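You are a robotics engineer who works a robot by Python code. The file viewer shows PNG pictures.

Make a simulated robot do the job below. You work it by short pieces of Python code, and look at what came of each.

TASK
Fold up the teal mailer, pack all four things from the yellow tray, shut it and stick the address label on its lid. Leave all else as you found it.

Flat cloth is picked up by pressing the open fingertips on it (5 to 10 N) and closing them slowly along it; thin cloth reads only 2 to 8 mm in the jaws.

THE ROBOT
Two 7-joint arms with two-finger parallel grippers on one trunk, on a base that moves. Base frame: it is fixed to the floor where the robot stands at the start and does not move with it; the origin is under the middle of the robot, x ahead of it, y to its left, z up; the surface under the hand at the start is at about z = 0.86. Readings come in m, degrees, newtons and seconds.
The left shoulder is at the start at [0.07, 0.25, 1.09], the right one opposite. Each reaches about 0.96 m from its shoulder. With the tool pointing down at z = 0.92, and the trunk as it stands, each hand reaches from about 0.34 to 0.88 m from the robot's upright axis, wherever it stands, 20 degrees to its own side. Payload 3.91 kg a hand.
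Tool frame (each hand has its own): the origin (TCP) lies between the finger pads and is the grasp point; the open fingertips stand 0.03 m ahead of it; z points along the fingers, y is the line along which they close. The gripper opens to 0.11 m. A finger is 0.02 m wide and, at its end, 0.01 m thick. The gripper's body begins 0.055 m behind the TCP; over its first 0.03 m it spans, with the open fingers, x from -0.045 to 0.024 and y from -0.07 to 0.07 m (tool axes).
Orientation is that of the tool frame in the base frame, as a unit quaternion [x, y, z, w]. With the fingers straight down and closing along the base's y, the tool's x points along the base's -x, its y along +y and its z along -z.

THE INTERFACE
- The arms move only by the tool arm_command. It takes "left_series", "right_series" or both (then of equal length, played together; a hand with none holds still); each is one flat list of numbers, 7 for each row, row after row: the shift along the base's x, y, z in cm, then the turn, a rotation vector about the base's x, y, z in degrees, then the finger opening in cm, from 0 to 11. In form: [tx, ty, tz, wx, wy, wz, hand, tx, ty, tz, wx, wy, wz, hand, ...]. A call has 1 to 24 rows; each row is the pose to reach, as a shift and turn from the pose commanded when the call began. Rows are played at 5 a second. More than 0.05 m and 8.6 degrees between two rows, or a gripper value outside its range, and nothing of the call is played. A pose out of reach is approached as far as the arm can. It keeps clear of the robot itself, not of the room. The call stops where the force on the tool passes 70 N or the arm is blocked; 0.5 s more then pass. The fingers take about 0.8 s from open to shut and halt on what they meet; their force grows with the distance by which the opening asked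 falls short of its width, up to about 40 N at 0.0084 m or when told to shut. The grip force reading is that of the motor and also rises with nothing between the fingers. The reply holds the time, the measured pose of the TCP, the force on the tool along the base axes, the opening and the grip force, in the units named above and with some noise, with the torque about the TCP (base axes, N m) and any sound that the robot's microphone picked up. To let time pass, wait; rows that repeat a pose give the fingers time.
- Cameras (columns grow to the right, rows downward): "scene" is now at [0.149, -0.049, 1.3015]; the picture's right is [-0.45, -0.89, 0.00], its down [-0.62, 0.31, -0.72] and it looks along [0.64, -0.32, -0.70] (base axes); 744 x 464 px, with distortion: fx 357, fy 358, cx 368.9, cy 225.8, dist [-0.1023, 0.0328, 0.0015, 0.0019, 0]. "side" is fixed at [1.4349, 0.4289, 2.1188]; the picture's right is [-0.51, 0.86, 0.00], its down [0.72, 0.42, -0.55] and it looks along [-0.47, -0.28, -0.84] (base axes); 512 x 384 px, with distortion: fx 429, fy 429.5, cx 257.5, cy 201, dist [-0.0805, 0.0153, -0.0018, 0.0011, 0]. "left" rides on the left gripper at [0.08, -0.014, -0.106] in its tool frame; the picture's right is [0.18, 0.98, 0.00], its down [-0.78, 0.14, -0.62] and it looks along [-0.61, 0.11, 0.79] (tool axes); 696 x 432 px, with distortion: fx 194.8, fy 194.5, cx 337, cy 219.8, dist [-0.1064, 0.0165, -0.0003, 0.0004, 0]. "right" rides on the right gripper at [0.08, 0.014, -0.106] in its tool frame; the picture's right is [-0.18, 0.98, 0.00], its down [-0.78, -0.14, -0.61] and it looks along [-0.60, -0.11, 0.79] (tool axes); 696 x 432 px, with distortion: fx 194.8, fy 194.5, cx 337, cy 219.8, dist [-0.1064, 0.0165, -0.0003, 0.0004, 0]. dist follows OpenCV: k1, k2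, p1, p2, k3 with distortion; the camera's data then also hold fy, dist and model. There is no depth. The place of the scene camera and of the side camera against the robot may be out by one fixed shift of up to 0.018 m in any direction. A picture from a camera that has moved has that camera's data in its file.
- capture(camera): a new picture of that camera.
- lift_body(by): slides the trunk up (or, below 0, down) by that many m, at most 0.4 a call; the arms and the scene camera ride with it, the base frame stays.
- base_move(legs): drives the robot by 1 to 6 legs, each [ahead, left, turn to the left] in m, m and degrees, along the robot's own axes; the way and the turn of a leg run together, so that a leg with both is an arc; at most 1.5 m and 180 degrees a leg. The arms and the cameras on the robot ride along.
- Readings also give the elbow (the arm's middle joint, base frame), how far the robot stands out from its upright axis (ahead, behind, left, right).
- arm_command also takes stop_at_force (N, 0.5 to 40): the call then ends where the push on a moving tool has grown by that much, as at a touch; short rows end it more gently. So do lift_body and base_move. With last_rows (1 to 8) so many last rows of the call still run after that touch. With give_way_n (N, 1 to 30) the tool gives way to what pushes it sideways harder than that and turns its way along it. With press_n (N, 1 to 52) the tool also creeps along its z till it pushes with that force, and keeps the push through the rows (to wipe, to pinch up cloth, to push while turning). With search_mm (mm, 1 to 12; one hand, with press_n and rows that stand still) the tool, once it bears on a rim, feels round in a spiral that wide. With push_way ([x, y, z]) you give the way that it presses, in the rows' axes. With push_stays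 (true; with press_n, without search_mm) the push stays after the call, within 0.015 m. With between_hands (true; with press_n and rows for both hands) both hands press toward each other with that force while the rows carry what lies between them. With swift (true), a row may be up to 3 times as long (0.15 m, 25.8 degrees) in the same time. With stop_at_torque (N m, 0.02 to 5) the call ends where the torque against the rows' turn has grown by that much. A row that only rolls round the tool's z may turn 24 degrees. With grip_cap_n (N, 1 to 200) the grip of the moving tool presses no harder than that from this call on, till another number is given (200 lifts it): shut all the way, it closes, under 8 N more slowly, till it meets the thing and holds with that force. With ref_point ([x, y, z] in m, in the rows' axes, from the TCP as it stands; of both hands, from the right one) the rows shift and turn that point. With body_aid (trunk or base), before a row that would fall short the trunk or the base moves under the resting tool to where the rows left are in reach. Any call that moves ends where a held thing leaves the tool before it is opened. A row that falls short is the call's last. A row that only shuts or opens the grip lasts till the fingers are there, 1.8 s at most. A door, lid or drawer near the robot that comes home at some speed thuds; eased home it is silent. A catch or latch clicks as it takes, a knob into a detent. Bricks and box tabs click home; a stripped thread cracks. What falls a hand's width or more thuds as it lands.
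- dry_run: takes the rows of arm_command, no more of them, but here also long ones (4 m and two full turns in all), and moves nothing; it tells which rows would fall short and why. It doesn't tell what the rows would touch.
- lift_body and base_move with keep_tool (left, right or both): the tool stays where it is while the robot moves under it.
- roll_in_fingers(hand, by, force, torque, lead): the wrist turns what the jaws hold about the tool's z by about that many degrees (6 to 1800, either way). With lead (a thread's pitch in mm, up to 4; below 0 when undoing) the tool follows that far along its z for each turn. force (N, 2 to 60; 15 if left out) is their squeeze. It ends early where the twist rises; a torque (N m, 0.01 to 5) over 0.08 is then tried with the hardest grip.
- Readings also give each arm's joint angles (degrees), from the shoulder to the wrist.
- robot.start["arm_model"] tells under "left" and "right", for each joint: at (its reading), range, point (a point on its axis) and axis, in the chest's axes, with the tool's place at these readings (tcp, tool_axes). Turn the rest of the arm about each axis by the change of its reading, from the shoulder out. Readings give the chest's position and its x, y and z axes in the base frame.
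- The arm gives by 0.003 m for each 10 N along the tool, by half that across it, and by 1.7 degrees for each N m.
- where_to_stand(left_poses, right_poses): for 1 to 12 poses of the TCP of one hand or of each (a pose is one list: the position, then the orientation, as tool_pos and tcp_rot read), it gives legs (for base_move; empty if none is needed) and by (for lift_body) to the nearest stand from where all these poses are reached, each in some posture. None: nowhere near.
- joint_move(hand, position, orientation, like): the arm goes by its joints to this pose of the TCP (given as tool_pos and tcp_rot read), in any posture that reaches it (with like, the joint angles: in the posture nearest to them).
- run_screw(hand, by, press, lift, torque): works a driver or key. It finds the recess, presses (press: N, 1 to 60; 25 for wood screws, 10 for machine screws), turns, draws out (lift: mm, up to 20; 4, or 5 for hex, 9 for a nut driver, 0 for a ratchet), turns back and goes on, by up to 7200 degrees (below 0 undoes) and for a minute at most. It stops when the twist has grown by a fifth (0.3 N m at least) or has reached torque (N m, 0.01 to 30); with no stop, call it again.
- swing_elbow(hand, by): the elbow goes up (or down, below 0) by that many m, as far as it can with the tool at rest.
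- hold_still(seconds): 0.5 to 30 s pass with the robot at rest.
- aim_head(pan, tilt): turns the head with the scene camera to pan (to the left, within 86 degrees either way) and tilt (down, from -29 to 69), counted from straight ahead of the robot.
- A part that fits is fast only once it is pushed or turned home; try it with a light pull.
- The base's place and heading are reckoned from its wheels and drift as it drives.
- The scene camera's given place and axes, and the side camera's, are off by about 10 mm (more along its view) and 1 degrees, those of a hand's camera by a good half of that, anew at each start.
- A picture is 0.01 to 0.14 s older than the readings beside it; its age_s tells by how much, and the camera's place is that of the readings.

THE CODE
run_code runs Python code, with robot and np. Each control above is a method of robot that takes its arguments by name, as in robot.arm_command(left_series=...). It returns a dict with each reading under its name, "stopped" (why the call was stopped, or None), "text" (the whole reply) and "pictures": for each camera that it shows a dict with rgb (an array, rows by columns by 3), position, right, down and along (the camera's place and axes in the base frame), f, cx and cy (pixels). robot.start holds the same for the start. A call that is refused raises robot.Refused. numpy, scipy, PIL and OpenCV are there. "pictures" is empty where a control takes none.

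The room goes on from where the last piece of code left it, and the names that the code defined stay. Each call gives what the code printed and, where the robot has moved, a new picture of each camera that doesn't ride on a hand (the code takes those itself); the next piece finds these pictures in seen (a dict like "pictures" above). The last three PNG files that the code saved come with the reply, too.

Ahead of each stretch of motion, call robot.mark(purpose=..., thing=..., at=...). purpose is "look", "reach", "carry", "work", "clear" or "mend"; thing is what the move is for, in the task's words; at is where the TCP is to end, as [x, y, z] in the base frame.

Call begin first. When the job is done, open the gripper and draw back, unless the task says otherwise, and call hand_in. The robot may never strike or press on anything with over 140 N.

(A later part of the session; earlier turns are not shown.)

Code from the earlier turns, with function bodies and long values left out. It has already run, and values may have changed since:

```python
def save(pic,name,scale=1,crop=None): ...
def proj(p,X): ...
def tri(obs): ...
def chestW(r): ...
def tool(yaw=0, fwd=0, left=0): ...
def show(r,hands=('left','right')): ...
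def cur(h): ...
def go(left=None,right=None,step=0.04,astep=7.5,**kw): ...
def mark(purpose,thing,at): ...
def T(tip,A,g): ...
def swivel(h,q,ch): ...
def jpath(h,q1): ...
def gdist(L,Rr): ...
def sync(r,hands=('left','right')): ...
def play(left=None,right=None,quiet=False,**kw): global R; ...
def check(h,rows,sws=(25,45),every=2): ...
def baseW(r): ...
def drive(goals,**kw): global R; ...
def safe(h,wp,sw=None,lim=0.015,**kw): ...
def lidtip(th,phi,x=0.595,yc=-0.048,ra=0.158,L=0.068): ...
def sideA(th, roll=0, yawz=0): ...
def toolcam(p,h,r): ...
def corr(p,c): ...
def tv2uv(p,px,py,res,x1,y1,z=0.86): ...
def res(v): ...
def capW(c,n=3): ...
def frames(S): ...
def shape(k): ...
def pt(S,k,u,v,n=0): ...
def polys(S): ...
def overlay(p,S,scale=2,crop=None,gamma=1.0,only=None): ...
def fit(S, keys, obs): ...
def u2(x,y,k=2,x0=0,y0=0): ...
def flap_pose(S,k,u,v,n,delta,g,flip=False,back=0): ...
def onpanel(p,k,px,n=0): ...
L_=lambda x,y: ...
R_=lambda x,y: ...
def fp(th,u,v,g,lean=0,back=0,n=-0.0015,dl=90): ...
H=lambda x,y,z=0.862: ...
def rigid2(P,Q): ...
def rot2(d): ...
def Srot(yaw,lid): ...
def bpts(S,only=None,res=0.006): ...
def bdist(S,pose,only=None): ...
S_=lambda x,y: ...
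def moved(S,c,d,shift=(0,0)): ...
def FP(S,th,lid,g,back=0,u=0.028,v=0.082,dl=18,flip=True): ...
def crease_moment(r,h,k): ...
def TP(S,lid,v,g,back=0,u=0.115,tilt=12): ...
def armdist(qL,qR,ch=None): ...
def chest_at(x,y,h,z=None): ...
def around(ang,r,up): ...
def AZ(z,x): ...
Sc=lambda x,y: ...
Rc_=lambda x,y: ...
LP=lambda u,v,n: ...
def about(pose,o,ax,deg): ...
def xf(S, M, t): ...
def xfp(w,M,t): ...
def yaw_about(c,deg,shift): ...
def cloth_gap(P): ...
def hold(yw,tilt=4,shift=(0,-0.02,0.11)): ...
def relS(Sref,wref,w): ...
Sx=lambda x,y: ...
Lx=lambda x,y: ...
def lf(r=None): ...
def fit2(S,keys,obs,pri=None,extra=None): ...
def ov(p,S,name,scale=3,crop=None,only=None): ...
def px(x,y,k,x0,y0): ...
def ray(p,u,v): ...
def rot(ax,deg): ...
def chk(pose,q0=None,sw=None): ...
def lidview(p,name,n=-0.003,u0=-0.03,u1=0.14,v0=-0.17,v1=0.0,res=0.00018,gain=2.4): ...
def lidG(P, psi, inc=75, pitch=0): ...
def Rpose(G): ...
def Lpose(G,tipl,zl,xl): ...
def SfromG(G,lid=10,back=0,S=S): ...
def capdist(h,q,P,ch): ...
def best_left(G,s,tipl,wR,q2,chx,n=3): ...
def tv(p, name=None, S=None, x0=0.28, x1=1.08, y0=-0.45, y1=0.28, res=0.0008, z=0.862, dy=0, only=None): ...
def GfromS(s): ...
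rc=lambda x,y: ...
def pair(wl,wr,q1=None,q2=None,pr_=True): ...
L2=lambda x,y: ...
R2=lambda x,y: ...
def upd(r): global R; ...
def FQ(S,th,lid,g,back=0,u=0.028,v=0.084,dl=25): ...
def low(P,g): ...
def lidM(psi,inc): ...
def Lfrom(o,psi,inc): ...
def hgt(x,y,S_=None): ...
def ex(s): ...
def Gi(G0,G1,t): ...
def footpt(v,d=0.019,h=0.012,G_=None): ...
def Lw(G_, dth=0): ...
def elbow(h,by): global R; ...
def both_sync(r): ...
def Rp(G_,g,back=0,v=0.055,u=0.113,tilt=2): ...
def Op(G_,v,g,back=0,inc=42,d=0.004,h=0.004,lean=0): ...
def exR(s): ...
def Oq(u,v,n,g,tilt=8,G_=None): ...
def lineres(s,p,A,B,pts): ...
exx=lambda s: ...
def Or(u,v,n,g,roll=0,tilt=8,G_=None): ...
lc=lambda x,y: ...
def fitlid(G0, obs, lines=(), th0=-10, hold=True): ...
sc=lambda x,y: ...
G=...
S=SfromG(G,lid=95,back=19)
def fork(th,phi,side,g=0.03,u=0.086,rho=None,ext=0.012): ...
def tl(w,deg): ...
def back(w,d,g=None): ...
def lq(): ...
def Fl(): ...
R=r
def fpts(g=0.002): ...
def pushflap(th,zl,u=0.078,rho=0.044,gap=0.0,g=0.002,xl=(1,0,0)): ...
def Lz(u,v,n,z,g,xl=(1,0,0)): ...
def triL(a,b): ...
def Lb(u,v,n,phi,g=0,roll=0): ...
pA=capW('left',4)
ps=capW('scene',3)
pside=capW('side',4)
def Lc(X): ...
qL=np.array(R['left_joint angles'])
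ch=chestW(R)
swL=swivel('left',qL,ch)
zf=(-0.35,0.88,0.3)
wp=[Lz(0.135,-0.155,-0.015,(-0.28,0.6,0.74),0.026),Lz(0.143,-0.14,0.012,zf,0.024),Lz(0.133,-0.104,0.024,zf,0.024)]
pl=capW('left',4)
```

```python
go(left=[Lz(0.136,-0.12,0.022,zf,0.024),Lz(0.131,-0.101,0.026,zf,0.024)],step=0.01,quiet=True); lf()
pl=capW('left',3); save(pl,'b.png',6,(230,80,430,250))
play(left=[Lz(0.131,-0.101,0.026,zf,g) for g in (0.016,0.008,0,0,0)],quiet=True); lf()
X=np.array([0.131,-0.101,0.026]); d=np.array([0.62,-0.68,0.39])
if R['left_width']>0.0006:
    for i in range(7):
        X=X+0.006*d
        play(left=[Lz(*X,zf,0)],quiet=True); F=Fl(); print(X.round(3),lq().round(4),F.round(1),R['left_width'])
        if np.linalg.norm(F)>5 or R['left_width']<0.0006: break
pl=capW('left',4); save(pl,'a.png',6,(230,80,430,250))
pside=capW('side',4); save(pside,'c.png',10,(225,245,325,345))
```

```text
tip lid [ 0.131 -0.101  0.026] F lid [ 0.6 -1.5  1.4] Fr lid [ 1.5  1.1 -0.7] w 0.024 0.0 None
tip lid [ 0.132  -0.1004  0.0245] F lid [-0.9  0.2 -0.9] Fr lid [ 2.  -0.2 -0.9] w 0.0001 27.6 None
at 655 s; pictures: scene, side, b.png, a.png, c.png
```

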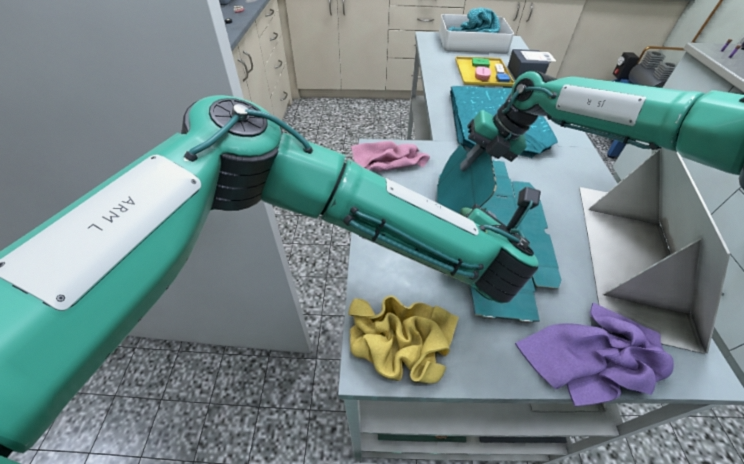

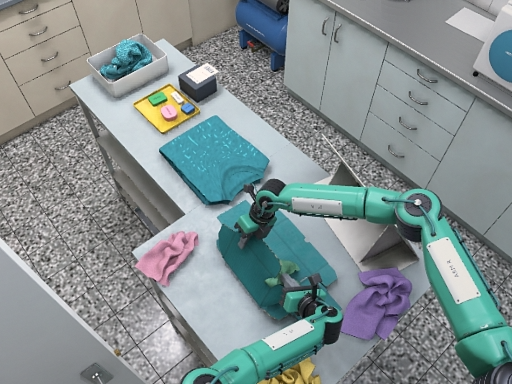

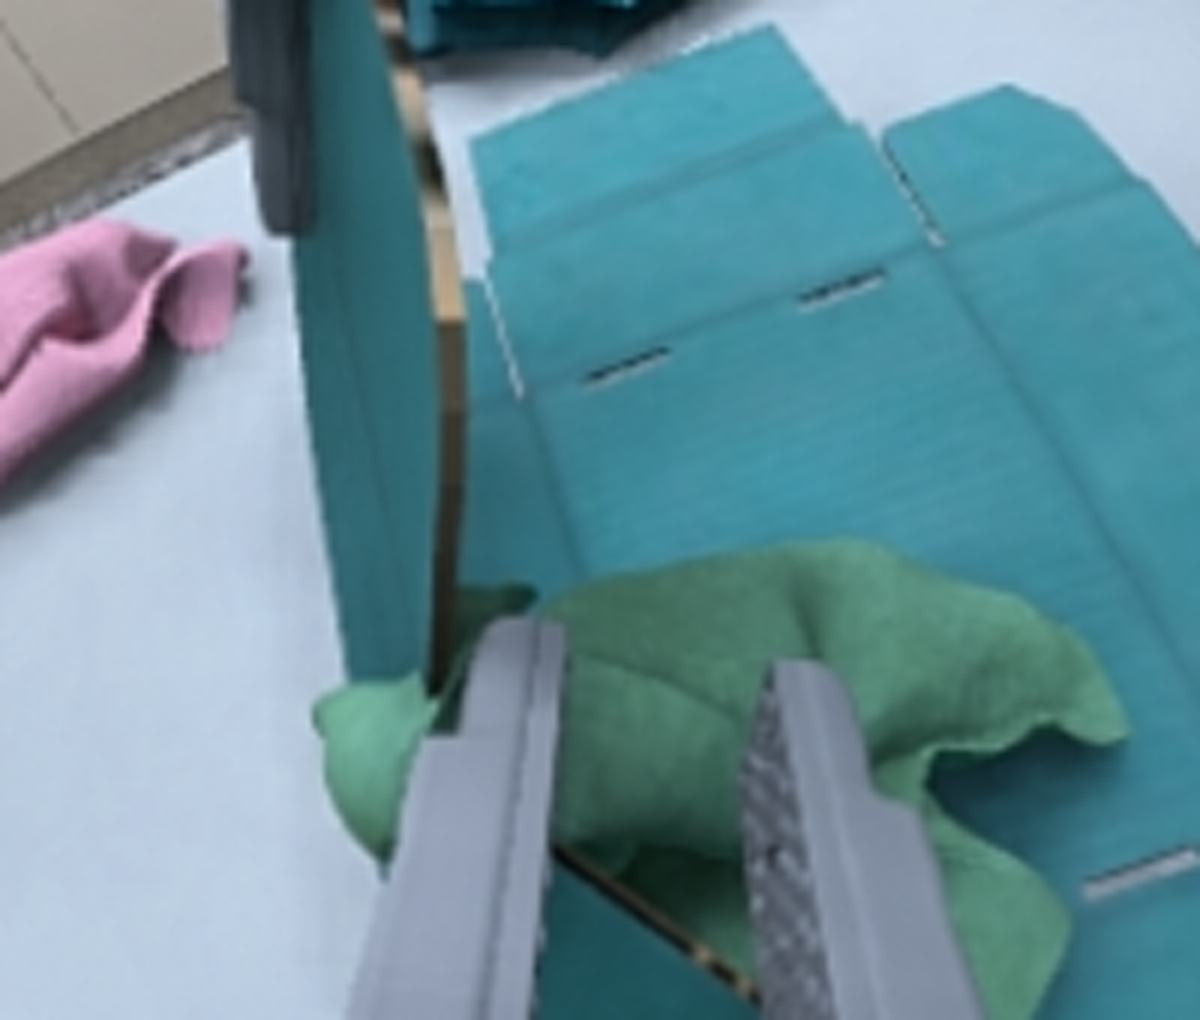

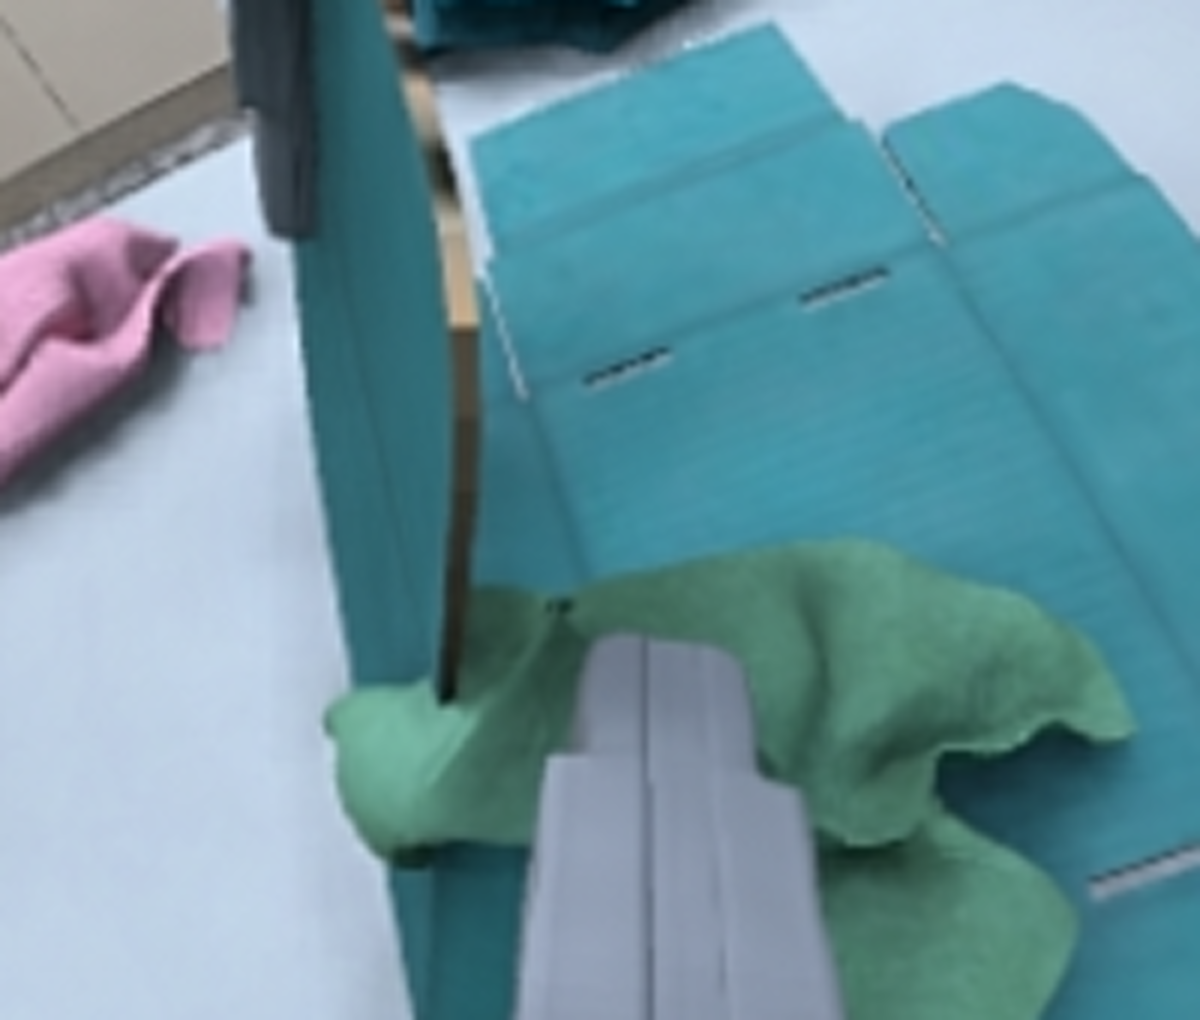

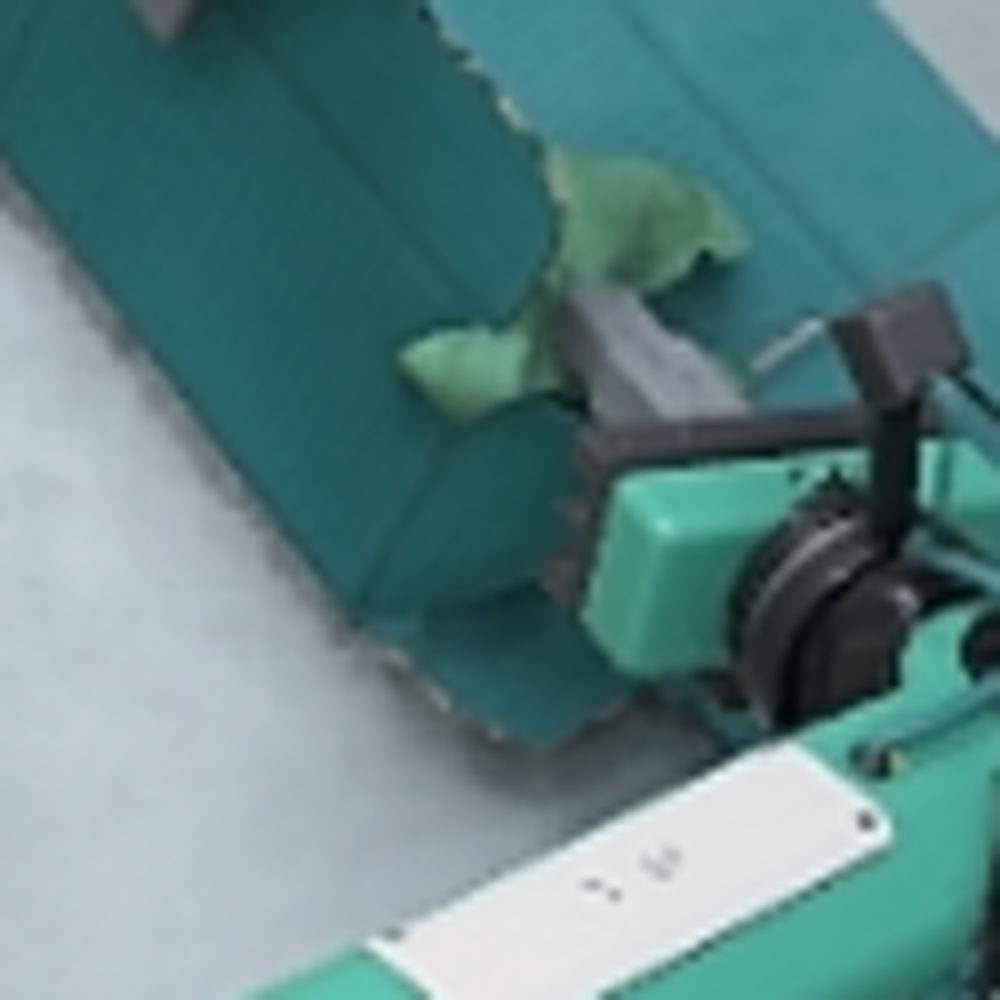

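```python
pB=pl
qL=np.array(R['left_joint angles']);ch=chestW(R);swL=swivel('left',qL,ch);print(swL,qL)
zg=np.array([-0.62,0.72,0.25]); zg/=np.linalg.norm(zg); xg=(0,0.3,-0.95)
Xg=np.array([0.126,-0.094,0.028])
wp=[Lz(0.142,-0.128,0.02,zf,0.012),Lz(*(Xg-0.042*zg),(-0.5,0.82,0.28),0.025,(0.7,0.3,-0.65)),Lz(*(Xg-0.036*zg),zg,0.03,xg)]
for w in wp+[Lz(*Xg,zg,0.03,xg),Lz(0.165,-0.135,0.055,zg,0,xg)]: pair(w,cur('right'))
go(left=wp,step=0.012,astep=8,quiet=True); lf(); print(R['left_joint angles'])
pl=capW('left',4); save(pl,'a.png',6,(230,80,430,250))
pside=capW('side',4); save(pside,'c.png',10,(225,245,325,345))
```

```text
14.711052559702614 [  83.1  -12.4 -116.1   85.2   18.4  -74.7  -94.9]
[  84.  -13. -116.   90.   19.  -78.  -93.] 0.0 [  88.   34. -109.   62.  -60.   56.   25.] 0.0 arm 0.107 g 0.124 door 0.236 board 0.091
[  87.  -14. -112.   86.   33.  -78.  -51.] 0.0 [  88.   34. -109.   62.  -60.   56.   25.] 0.0 arm 0.104 g 0.117 door 0.241 board 0.091
[  88.  -16. -111.   81.   44.  -78.  -14.] 0.0 [  88.   34. -109.   62.  -60.   56.   25.] 0.0 arm 0.068 g 0.101 door 0.249 board 0.091
[  86.  -17. -112.   75.   43.  -74.  -16.] 0.0 [  88.   34. -109.   62.  -60.   56.   25.] 0.0 arm 0.071 g 0.083 door 0.253 board 0.091
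[  88.  -22. -110.   76.   45.  -79.  -14.] 0.0 [  88.   34. -109.   62.  -60.   56.   25.] 0.0 arm 0.055 g 0.121 door 0.278 board 0.091
tip lid [ 0.1461 -0.1203  0.0193] F lid [-0.5  0.8 -0.2] Fr lid [ 2.3  0.7 -0. ] w 0.03 0.0 None
[62.0, -12.4, -84.5, 81.9, 14.7, -92.3, -37.5]
at 659 s; pictures: scene, side, a.png, c.png
```

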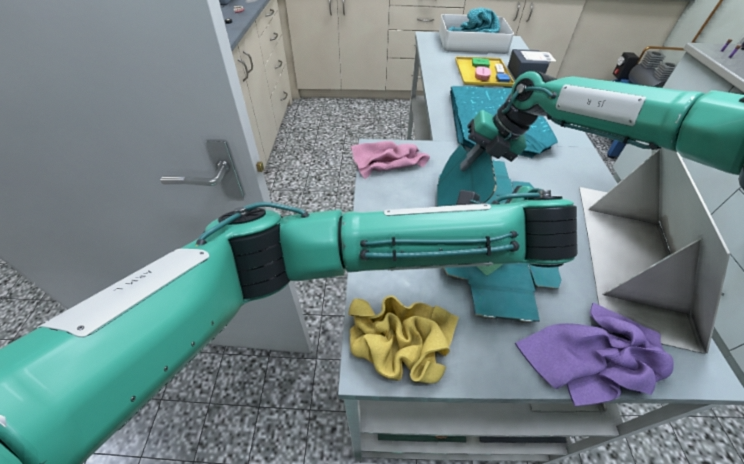

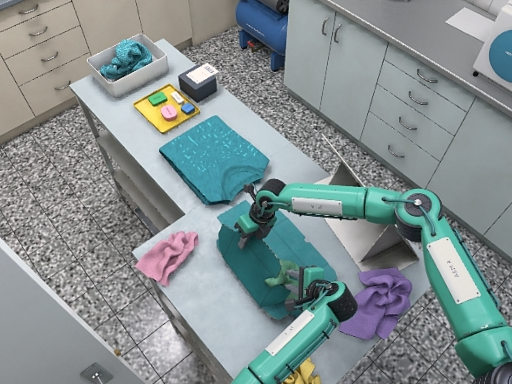

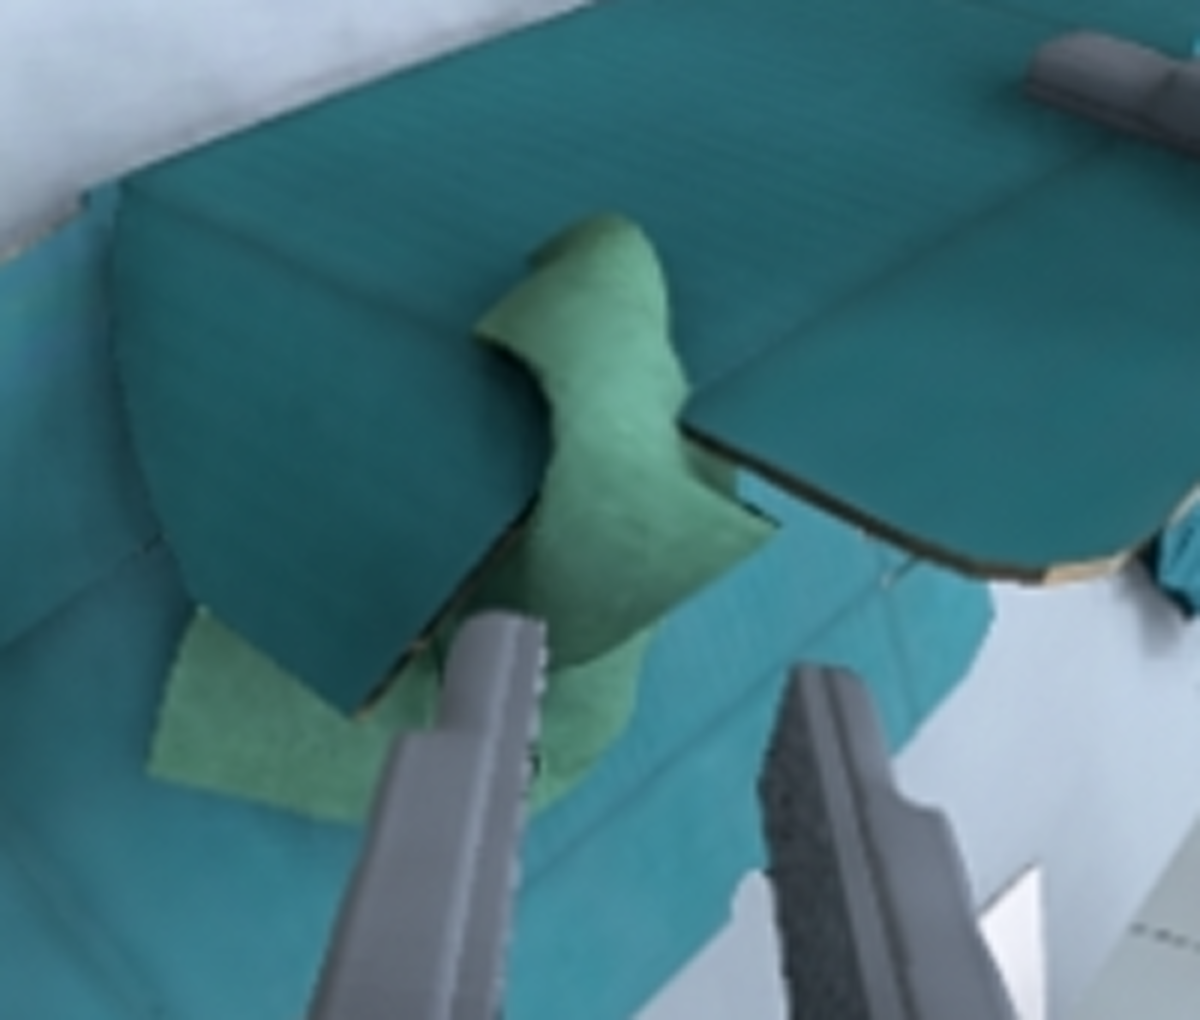

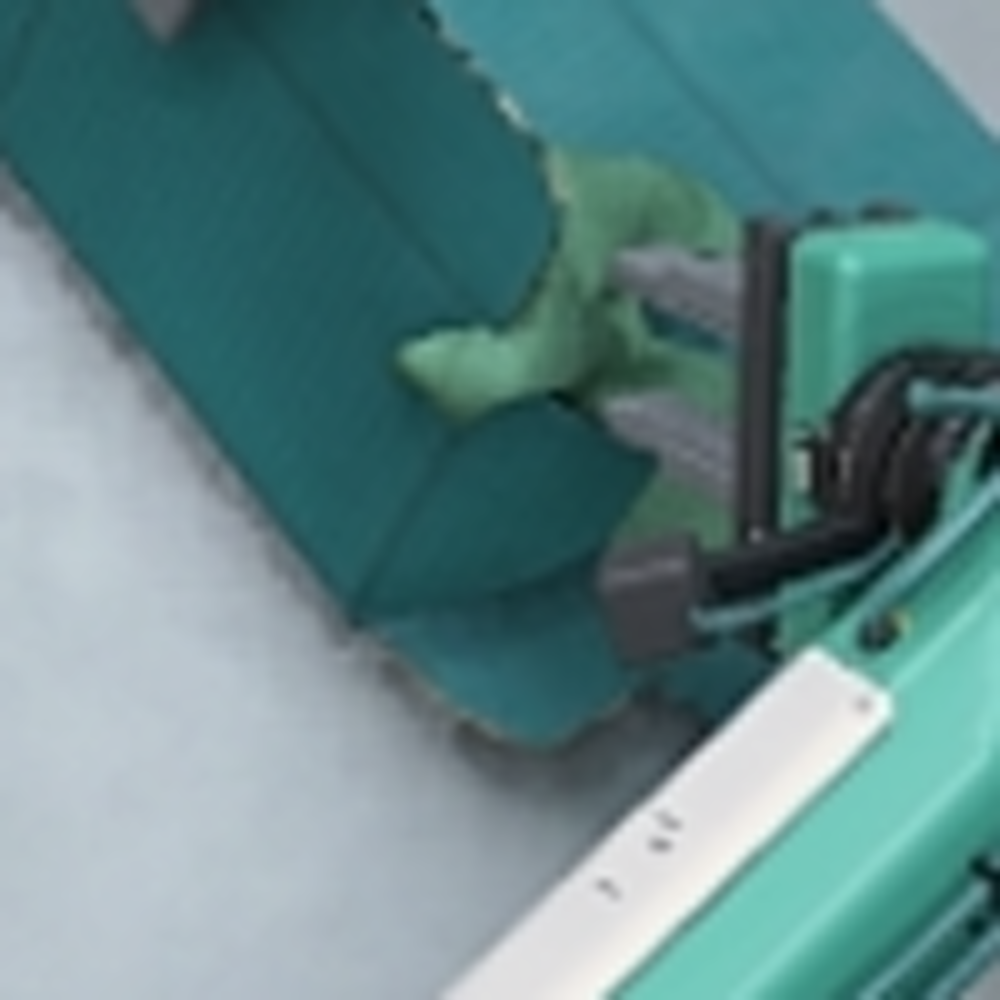

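```python
for nm,a_,b_ in [('peak',(560,606),(776,527)),('tuck corner',(447,700),(682,424)),('P',(328,718),(610,213))]:
    X,e=tri([(pB,*px(*a_,6,230,80)),(pl,*px(*b_,6,230,80))]); print(nm,Lc(X),np.round(e,4))
for q in [(0.126,-0.094,0.028),(0.128,-0.0955,0),(0.097,-0.137,0.043)]:
    uv=np.ravel(proj(pl,G[0]+G[1]@np.array(q))); print(q,((uv-[230,80])+0.5)*6)
for nm,b_ in [('hem mid',(660,615)),('hem low',(570,665))]:
    d_=G[1].T@ray(pl,*px(*b_,6,230,80)); o_=G[1].T@(pl['position']-G[0])
    for v_ in (-0.09,-0.1): print(nm,(o_+d_*(v_-o_[1])/d_[1]).round(4))
```

```text
peak [ 0.1416 -0.0883  0.0137] [0.0014 0.0014]
tuck corner [ 0.1288 -0.0922 -0.0001] [0.0004 0.0004]
P [ 0.0992 -0.0715 -0.0139] [0.0004 0.0004]
(0.126, -0.094, 0.028) [656.9412 586.4412]
(0.128, -0.0955, 0) [659.8058 435.2026]
(0.097, -0.137, 0.043) [337.9735 725.7293]
hem mid [ 0.1233 -0.09    0.0381]
hem mid [ 0.1317 -0.1     0.0266]
hem low [ 0.1015 -0.09    0.0624]
hem low [ 0.1119 -0.1     0.0487]
at 659 s; pictures: none, as the robot has not moved
```

```python
Xg=np.array([0.1215,-0.0868,0.029])
go(left=[Lz(*(Xg-0.022*zg+0.003*np.array([0.757,0.652,0])),zg,0.026,xg),Lz(*Xg,zg,0.023,xg)],step=0.008,quiet=True); lf()
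pl=capW('left',3); save(pl,'b.png',6,(230,80,430,250))
play(left=[Lz(*Xg,zg,g,xg) for g in (0.015,0.007,0,0,0)],quiet=True); lf()
X=Xg.copy(); d=np.array([0.66,-0.66,0.36])
if R['left_width']>0.0006:
    for i in range(8):
        X=X+0.006*d
        play(left=[Lz(*X,zg,0,xg)],quiet=True); F=Fl(); print(X.round(3),lq().round(4),F.round(1),R['left_width'])
        if np.linalg.norm(F)>5 or R['left_width']<0.0006: break
pl=capW('left',4); save(pl,'a.png',6,(230,80,430,250))
pside=capW('side',4); save(pside,'c.png',10,(225,245,325,345))
```

```text
tip lid [ 0.1236 -0.0869  0.0292] F lid [0.1 0.2 0.2] Fr lid [2.5 0.8 0. ] w 0.023 0.1 None
tip lid [ 0.1204 -0.0857  0.0283] F lid [-0.  -0.2 -0.3] Fr lid [ 1.8  0.6 -1.1] w 0.0 31.2 None
at 662 s; pictures: scene, side, b.png, a.png, c.png
```

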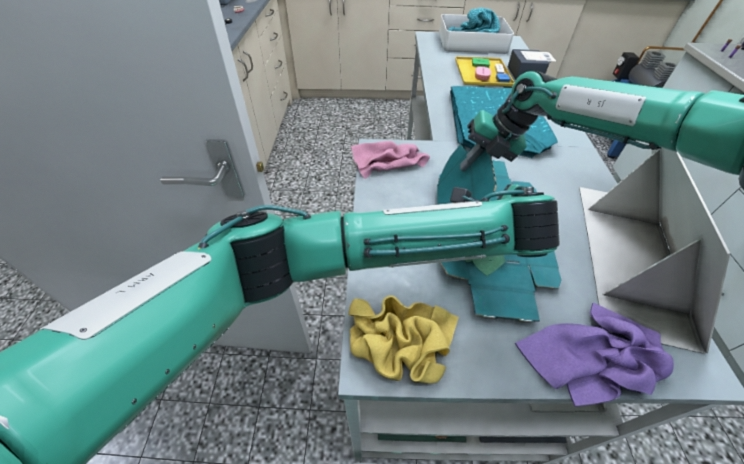

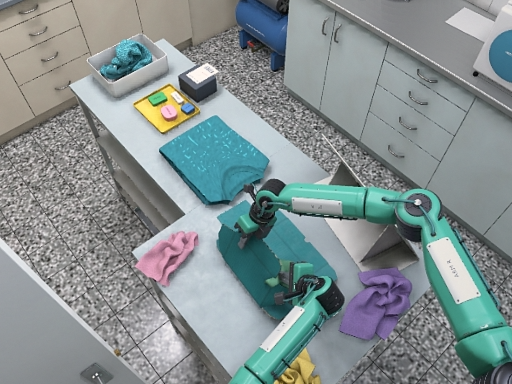

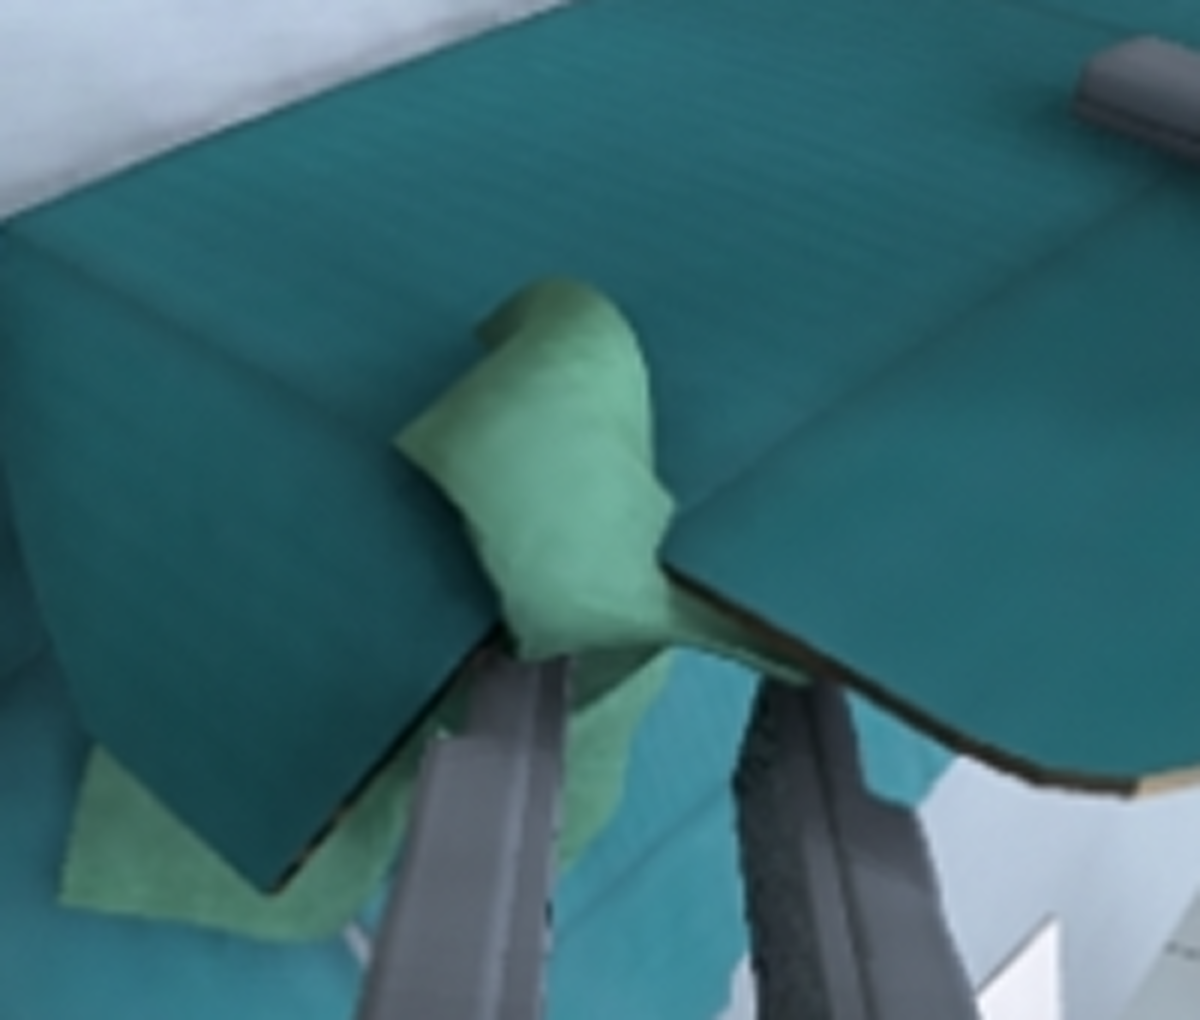

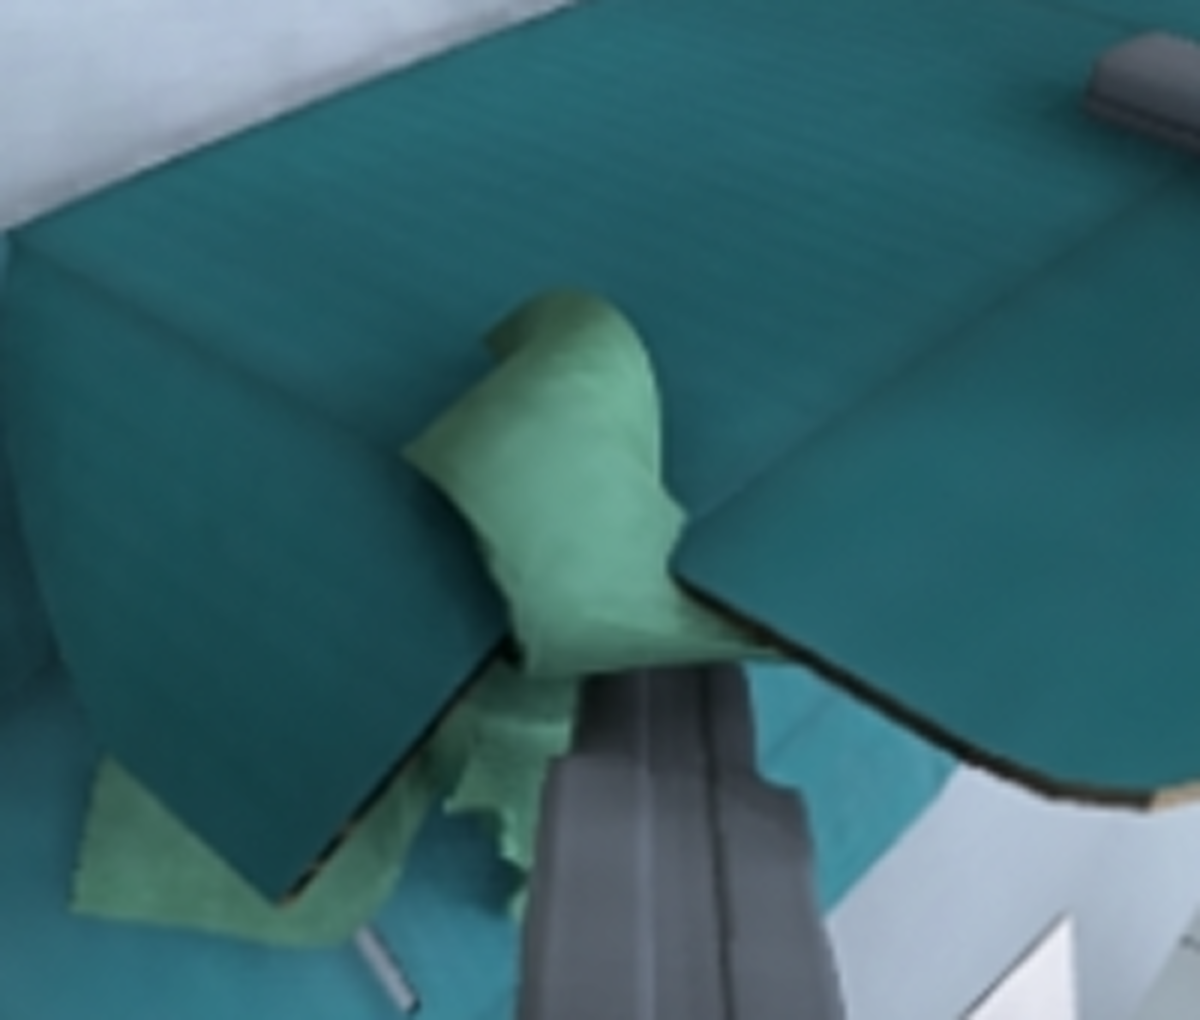

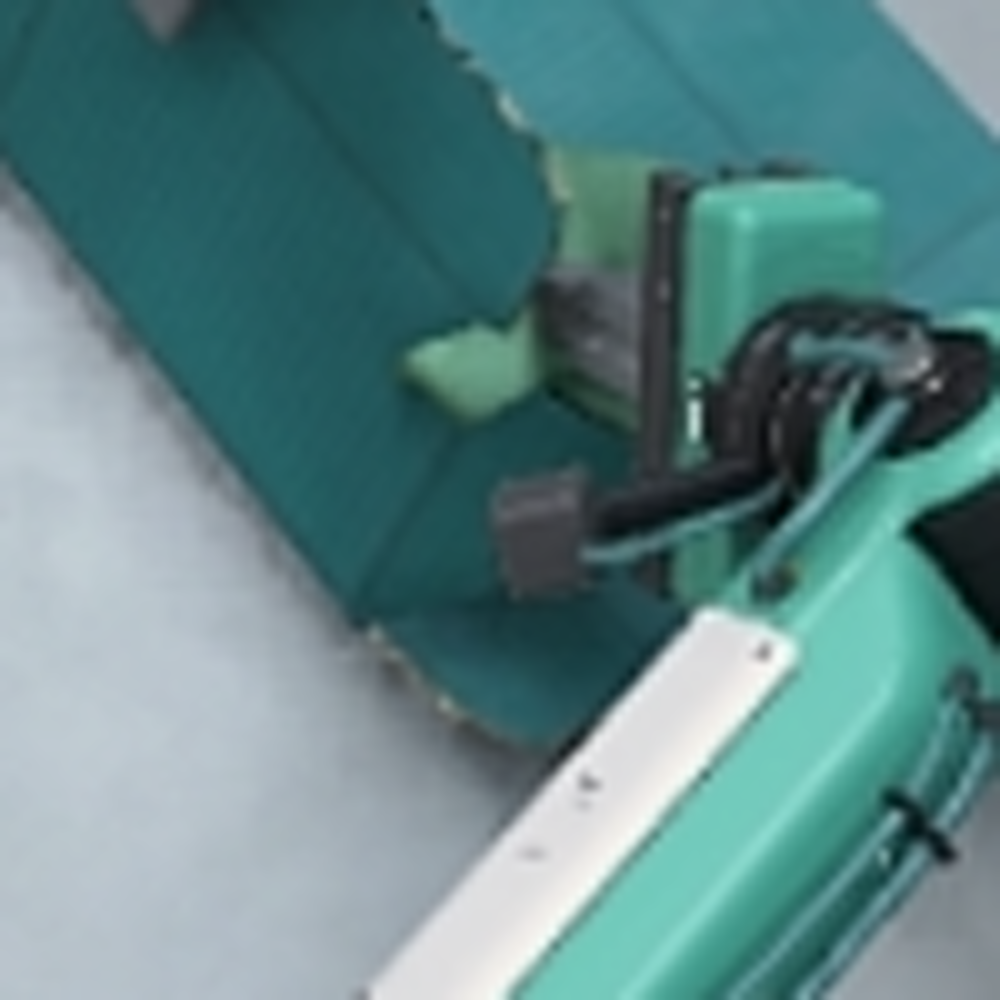

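```python
zh=np.array([-0.6,0.7,0.39]); zh/=np.linalg.norm(zh)
wp=[Lz(*(Xg-0.04*zg),zg,0.004,xg),Lz(0.135,-0.135,0.07,zh,0.04,(0.6,0.55,-0.4))]
qL=np.array(R['left_joint angles']);ch=chestW(R);swL=swivel('left',qL,ch);print(swL,qL)
for w in wp: pair(w,cur('right'))
go(left=wp,step=0.016,astep=8,quiet=True); lf(); print(R['left_joint angles'])
pl=capW('left',4); save(pl,'a.png',5,(210,60,450,260))
pside=capW('side',4); save(pside,'c.png',10,(225,245,325,345))
```

```text
-26.0690004730891 [ 61.4 -12.7 -84.8  74.9  14.7 -85.2 -39.7]
[ 62. -12. -84.  80.  16. -91. -38.] 0.0 [  88.   34. -109.   62.  -60.   56.   25.] 0.0 arm 0.067 g 0.104 door 0.275 board 0.091
[ 61. -14. -87.  79.  17. -82. -90.] 0.0 [  88.   34. -109.   62.  -60.   56.   25.] 0.0 arm 0.082 g 0.12 door 0.287 board 0.091
tip lid [ 0.1356 -0.1351  0.0718] F lid [-0.3 -0.4  0.9] Fr lid [ 1.1  0.6 -0.6] w 0.0398 0.1 None
[71.0, -14.2, -97.6, 79.5, 27.9, -78.7, -79.1]
at 665 s; pictures: scene, side, a.png, c.png
```

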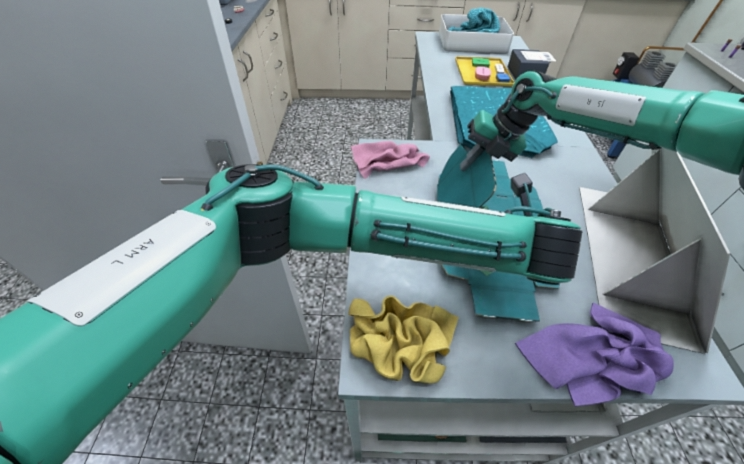

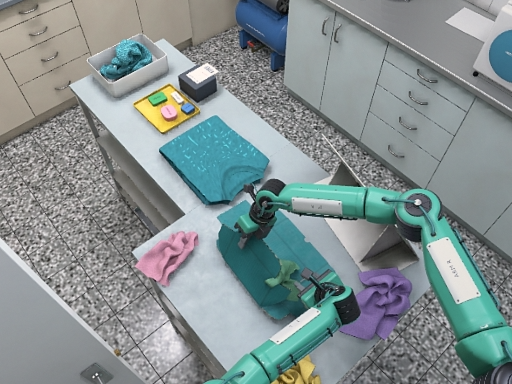

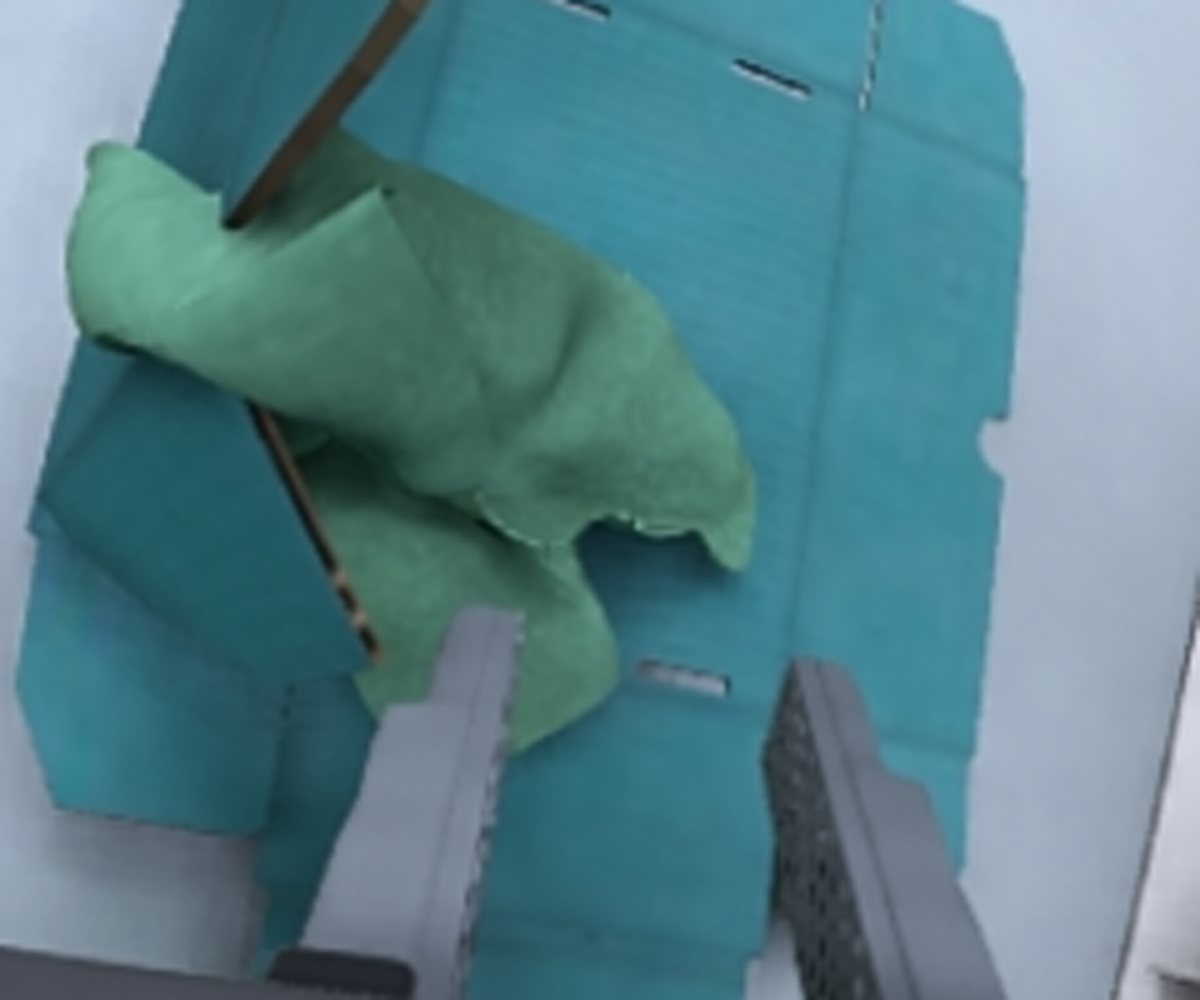

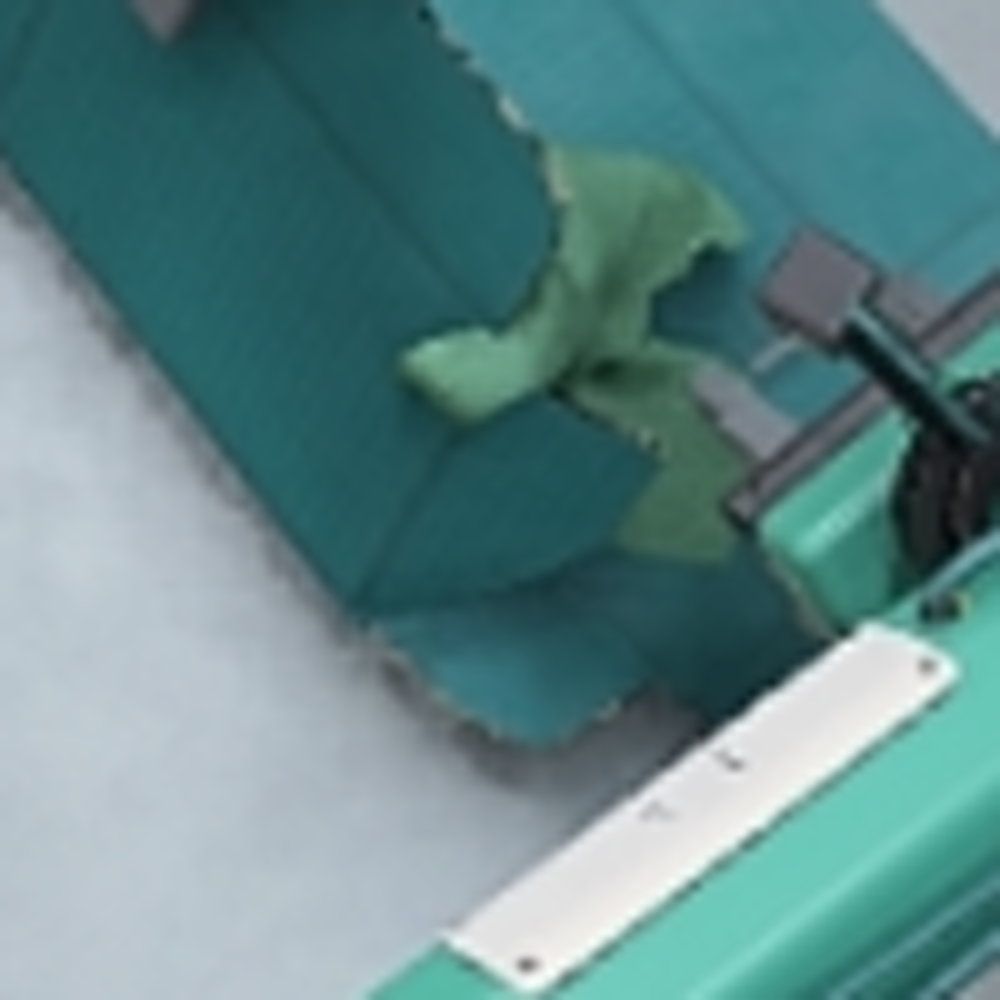

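```python
fc=G[0]+G[1]@np.array([0.0977,-0.137,0.041])
print(np.ravel(proj(pl,fc)), px(378,655,5,210,60))
off=np.ravel(proj(pside,fc))-np.array(px(658,462,10,225,245)); print(off)
for nm,a_,b_ in [('flap corner',(378,655),(658,462)),('lobe tip',(740,565),(745,238)),('hem notch',(600,520),(655,300)),('hem lobe',(545,540),(640,345)),('far edge',(630,280),(640,160)),('dent',(560,370),(600,270)),('square corner',(515,748),(725,558))]:
    X,e=tri([(pl,*px(*a_,5,210,60)),(pside,*(np.array(px(*b_,10,225,245))+off))]); print(nm,X.round(3),Lc(X),np.round(e,4))
```

```text
[280.2791 193.4392] (285.2, 190.6)
[ 7.4372 -5.5842]
flap corner [ 0.581 -0.068  0.943] [ 0.0886 -0.1324  0.049 ] [0.0012 0.0012]
lobe tip [ 0.625 -0.154  0.898] [ 0.0822 -0.0802  0.1425] [0.0012 0.0012]
hem notch [ 0.624 -0.112  0.917] [ 0.0827 -0.0857  0.0967] [0.0005 0.0005]
hem lobe [ 0.618 -0.101  0.912] [ 0.0735 -0.092   0.0888] [0.0004 0.0004]
far edge [ 0.633 -0.103  0.997] [ 0.151  -0.0785  0.0551] [0.0079 0.0079]
dent [ 0.63  -0.091  0.963] [ 0.1156 -0.0818  0.0587] [0.0013 0.0013]
square corner [ 0.589 -0.125  0.751] [-0.0634 -0.1156  0.1785] [0.0033 0.0033]
at 665 s; pictures: none, as the robot has not moved
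```

```python
At=tool(0,38,0); print(At.round(2))
At=AZ((np.sin(np.radians(38)),0,-np.cos(np.radians(38))),(1,0,0))
zb=pt(S,'base',0,0,0)[2]; print('base z',zb)
Xt=np.array([0.652,-0.149,0.8685])
wp=[T(Xt-0.085*At[:,2],At,0.06),T(Xt-0.012*At[:,2],At,0.06)]
qL=np.array(R['left_joint angles']);ch=chestW(R);swL=swivel('left',qL,ch)
for w in wp+[T(Xt,At,0.06)]: pair(w,cur('right'))
mark('mend','green cloth caught in the lid',T(Xt,At,0)[0])
go(left=wp,step=0.014,astep=8,quiet=True); show(R,('left',))
pl=capW('left',4); save(pl,'a.png',4,(180,60,480,300))
pside=capW('side',4); save(pside,'c.png',10,(225,245,325,345))
```

```text
[[-0.79  0.    0.62]
 [ 0.    1.    0.  ]
 [-0.62  0.   -0.79]]
base z 0.8576504188706395
[ 63. -23. -91.  60.  25. -78. -94.] 1.438 [  88.   34. -109.   62.  -60.   56.   25.] 0.0 arm 0.061 g 0.082 door 0.323 board 0.091
[ 59. -23. -91.  50.  22. -66. -98.] 2.447 [  88.   34. -109.   62.  -60.   56.   25.] 0.0 arm 0.063 g 0.06 door 0.333 board 0.091
[ 58. -23. -91.  48.  22. -64. -98.] 2.67 [  88.   34. -109.   62.  -60.   56.   25.] 0.0 arm 0.06 g 0.053 door 0.335 board 0.091
t 666.4 stopped: None
  left tcp [ 0.5724 -0.1328  0.972 ] tip [ 0.5915 -0.1343  0.949 ] z [ 0.64 -0.05 -0.77] F [-0.1 -0.3  0.4] T [ 0.01 -0.04  0.03] w 0.0551 gf 0.0 
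     elbow [0.4  0.24 1.18] [69.6, -22.6, -98.2, 63.6, 32.6, -78.4, -85.9]
  >> left hand out of reach, approached as far as the arm can: row 4 (row 4: the arm would meet the robot's body; short by 0.006 m and 1.0 degrees)
  >> left joints allow a turn about the tool's z of: [90.0, -10.0]
at 666 s; pictures: scene, side, a.png, c.png
```

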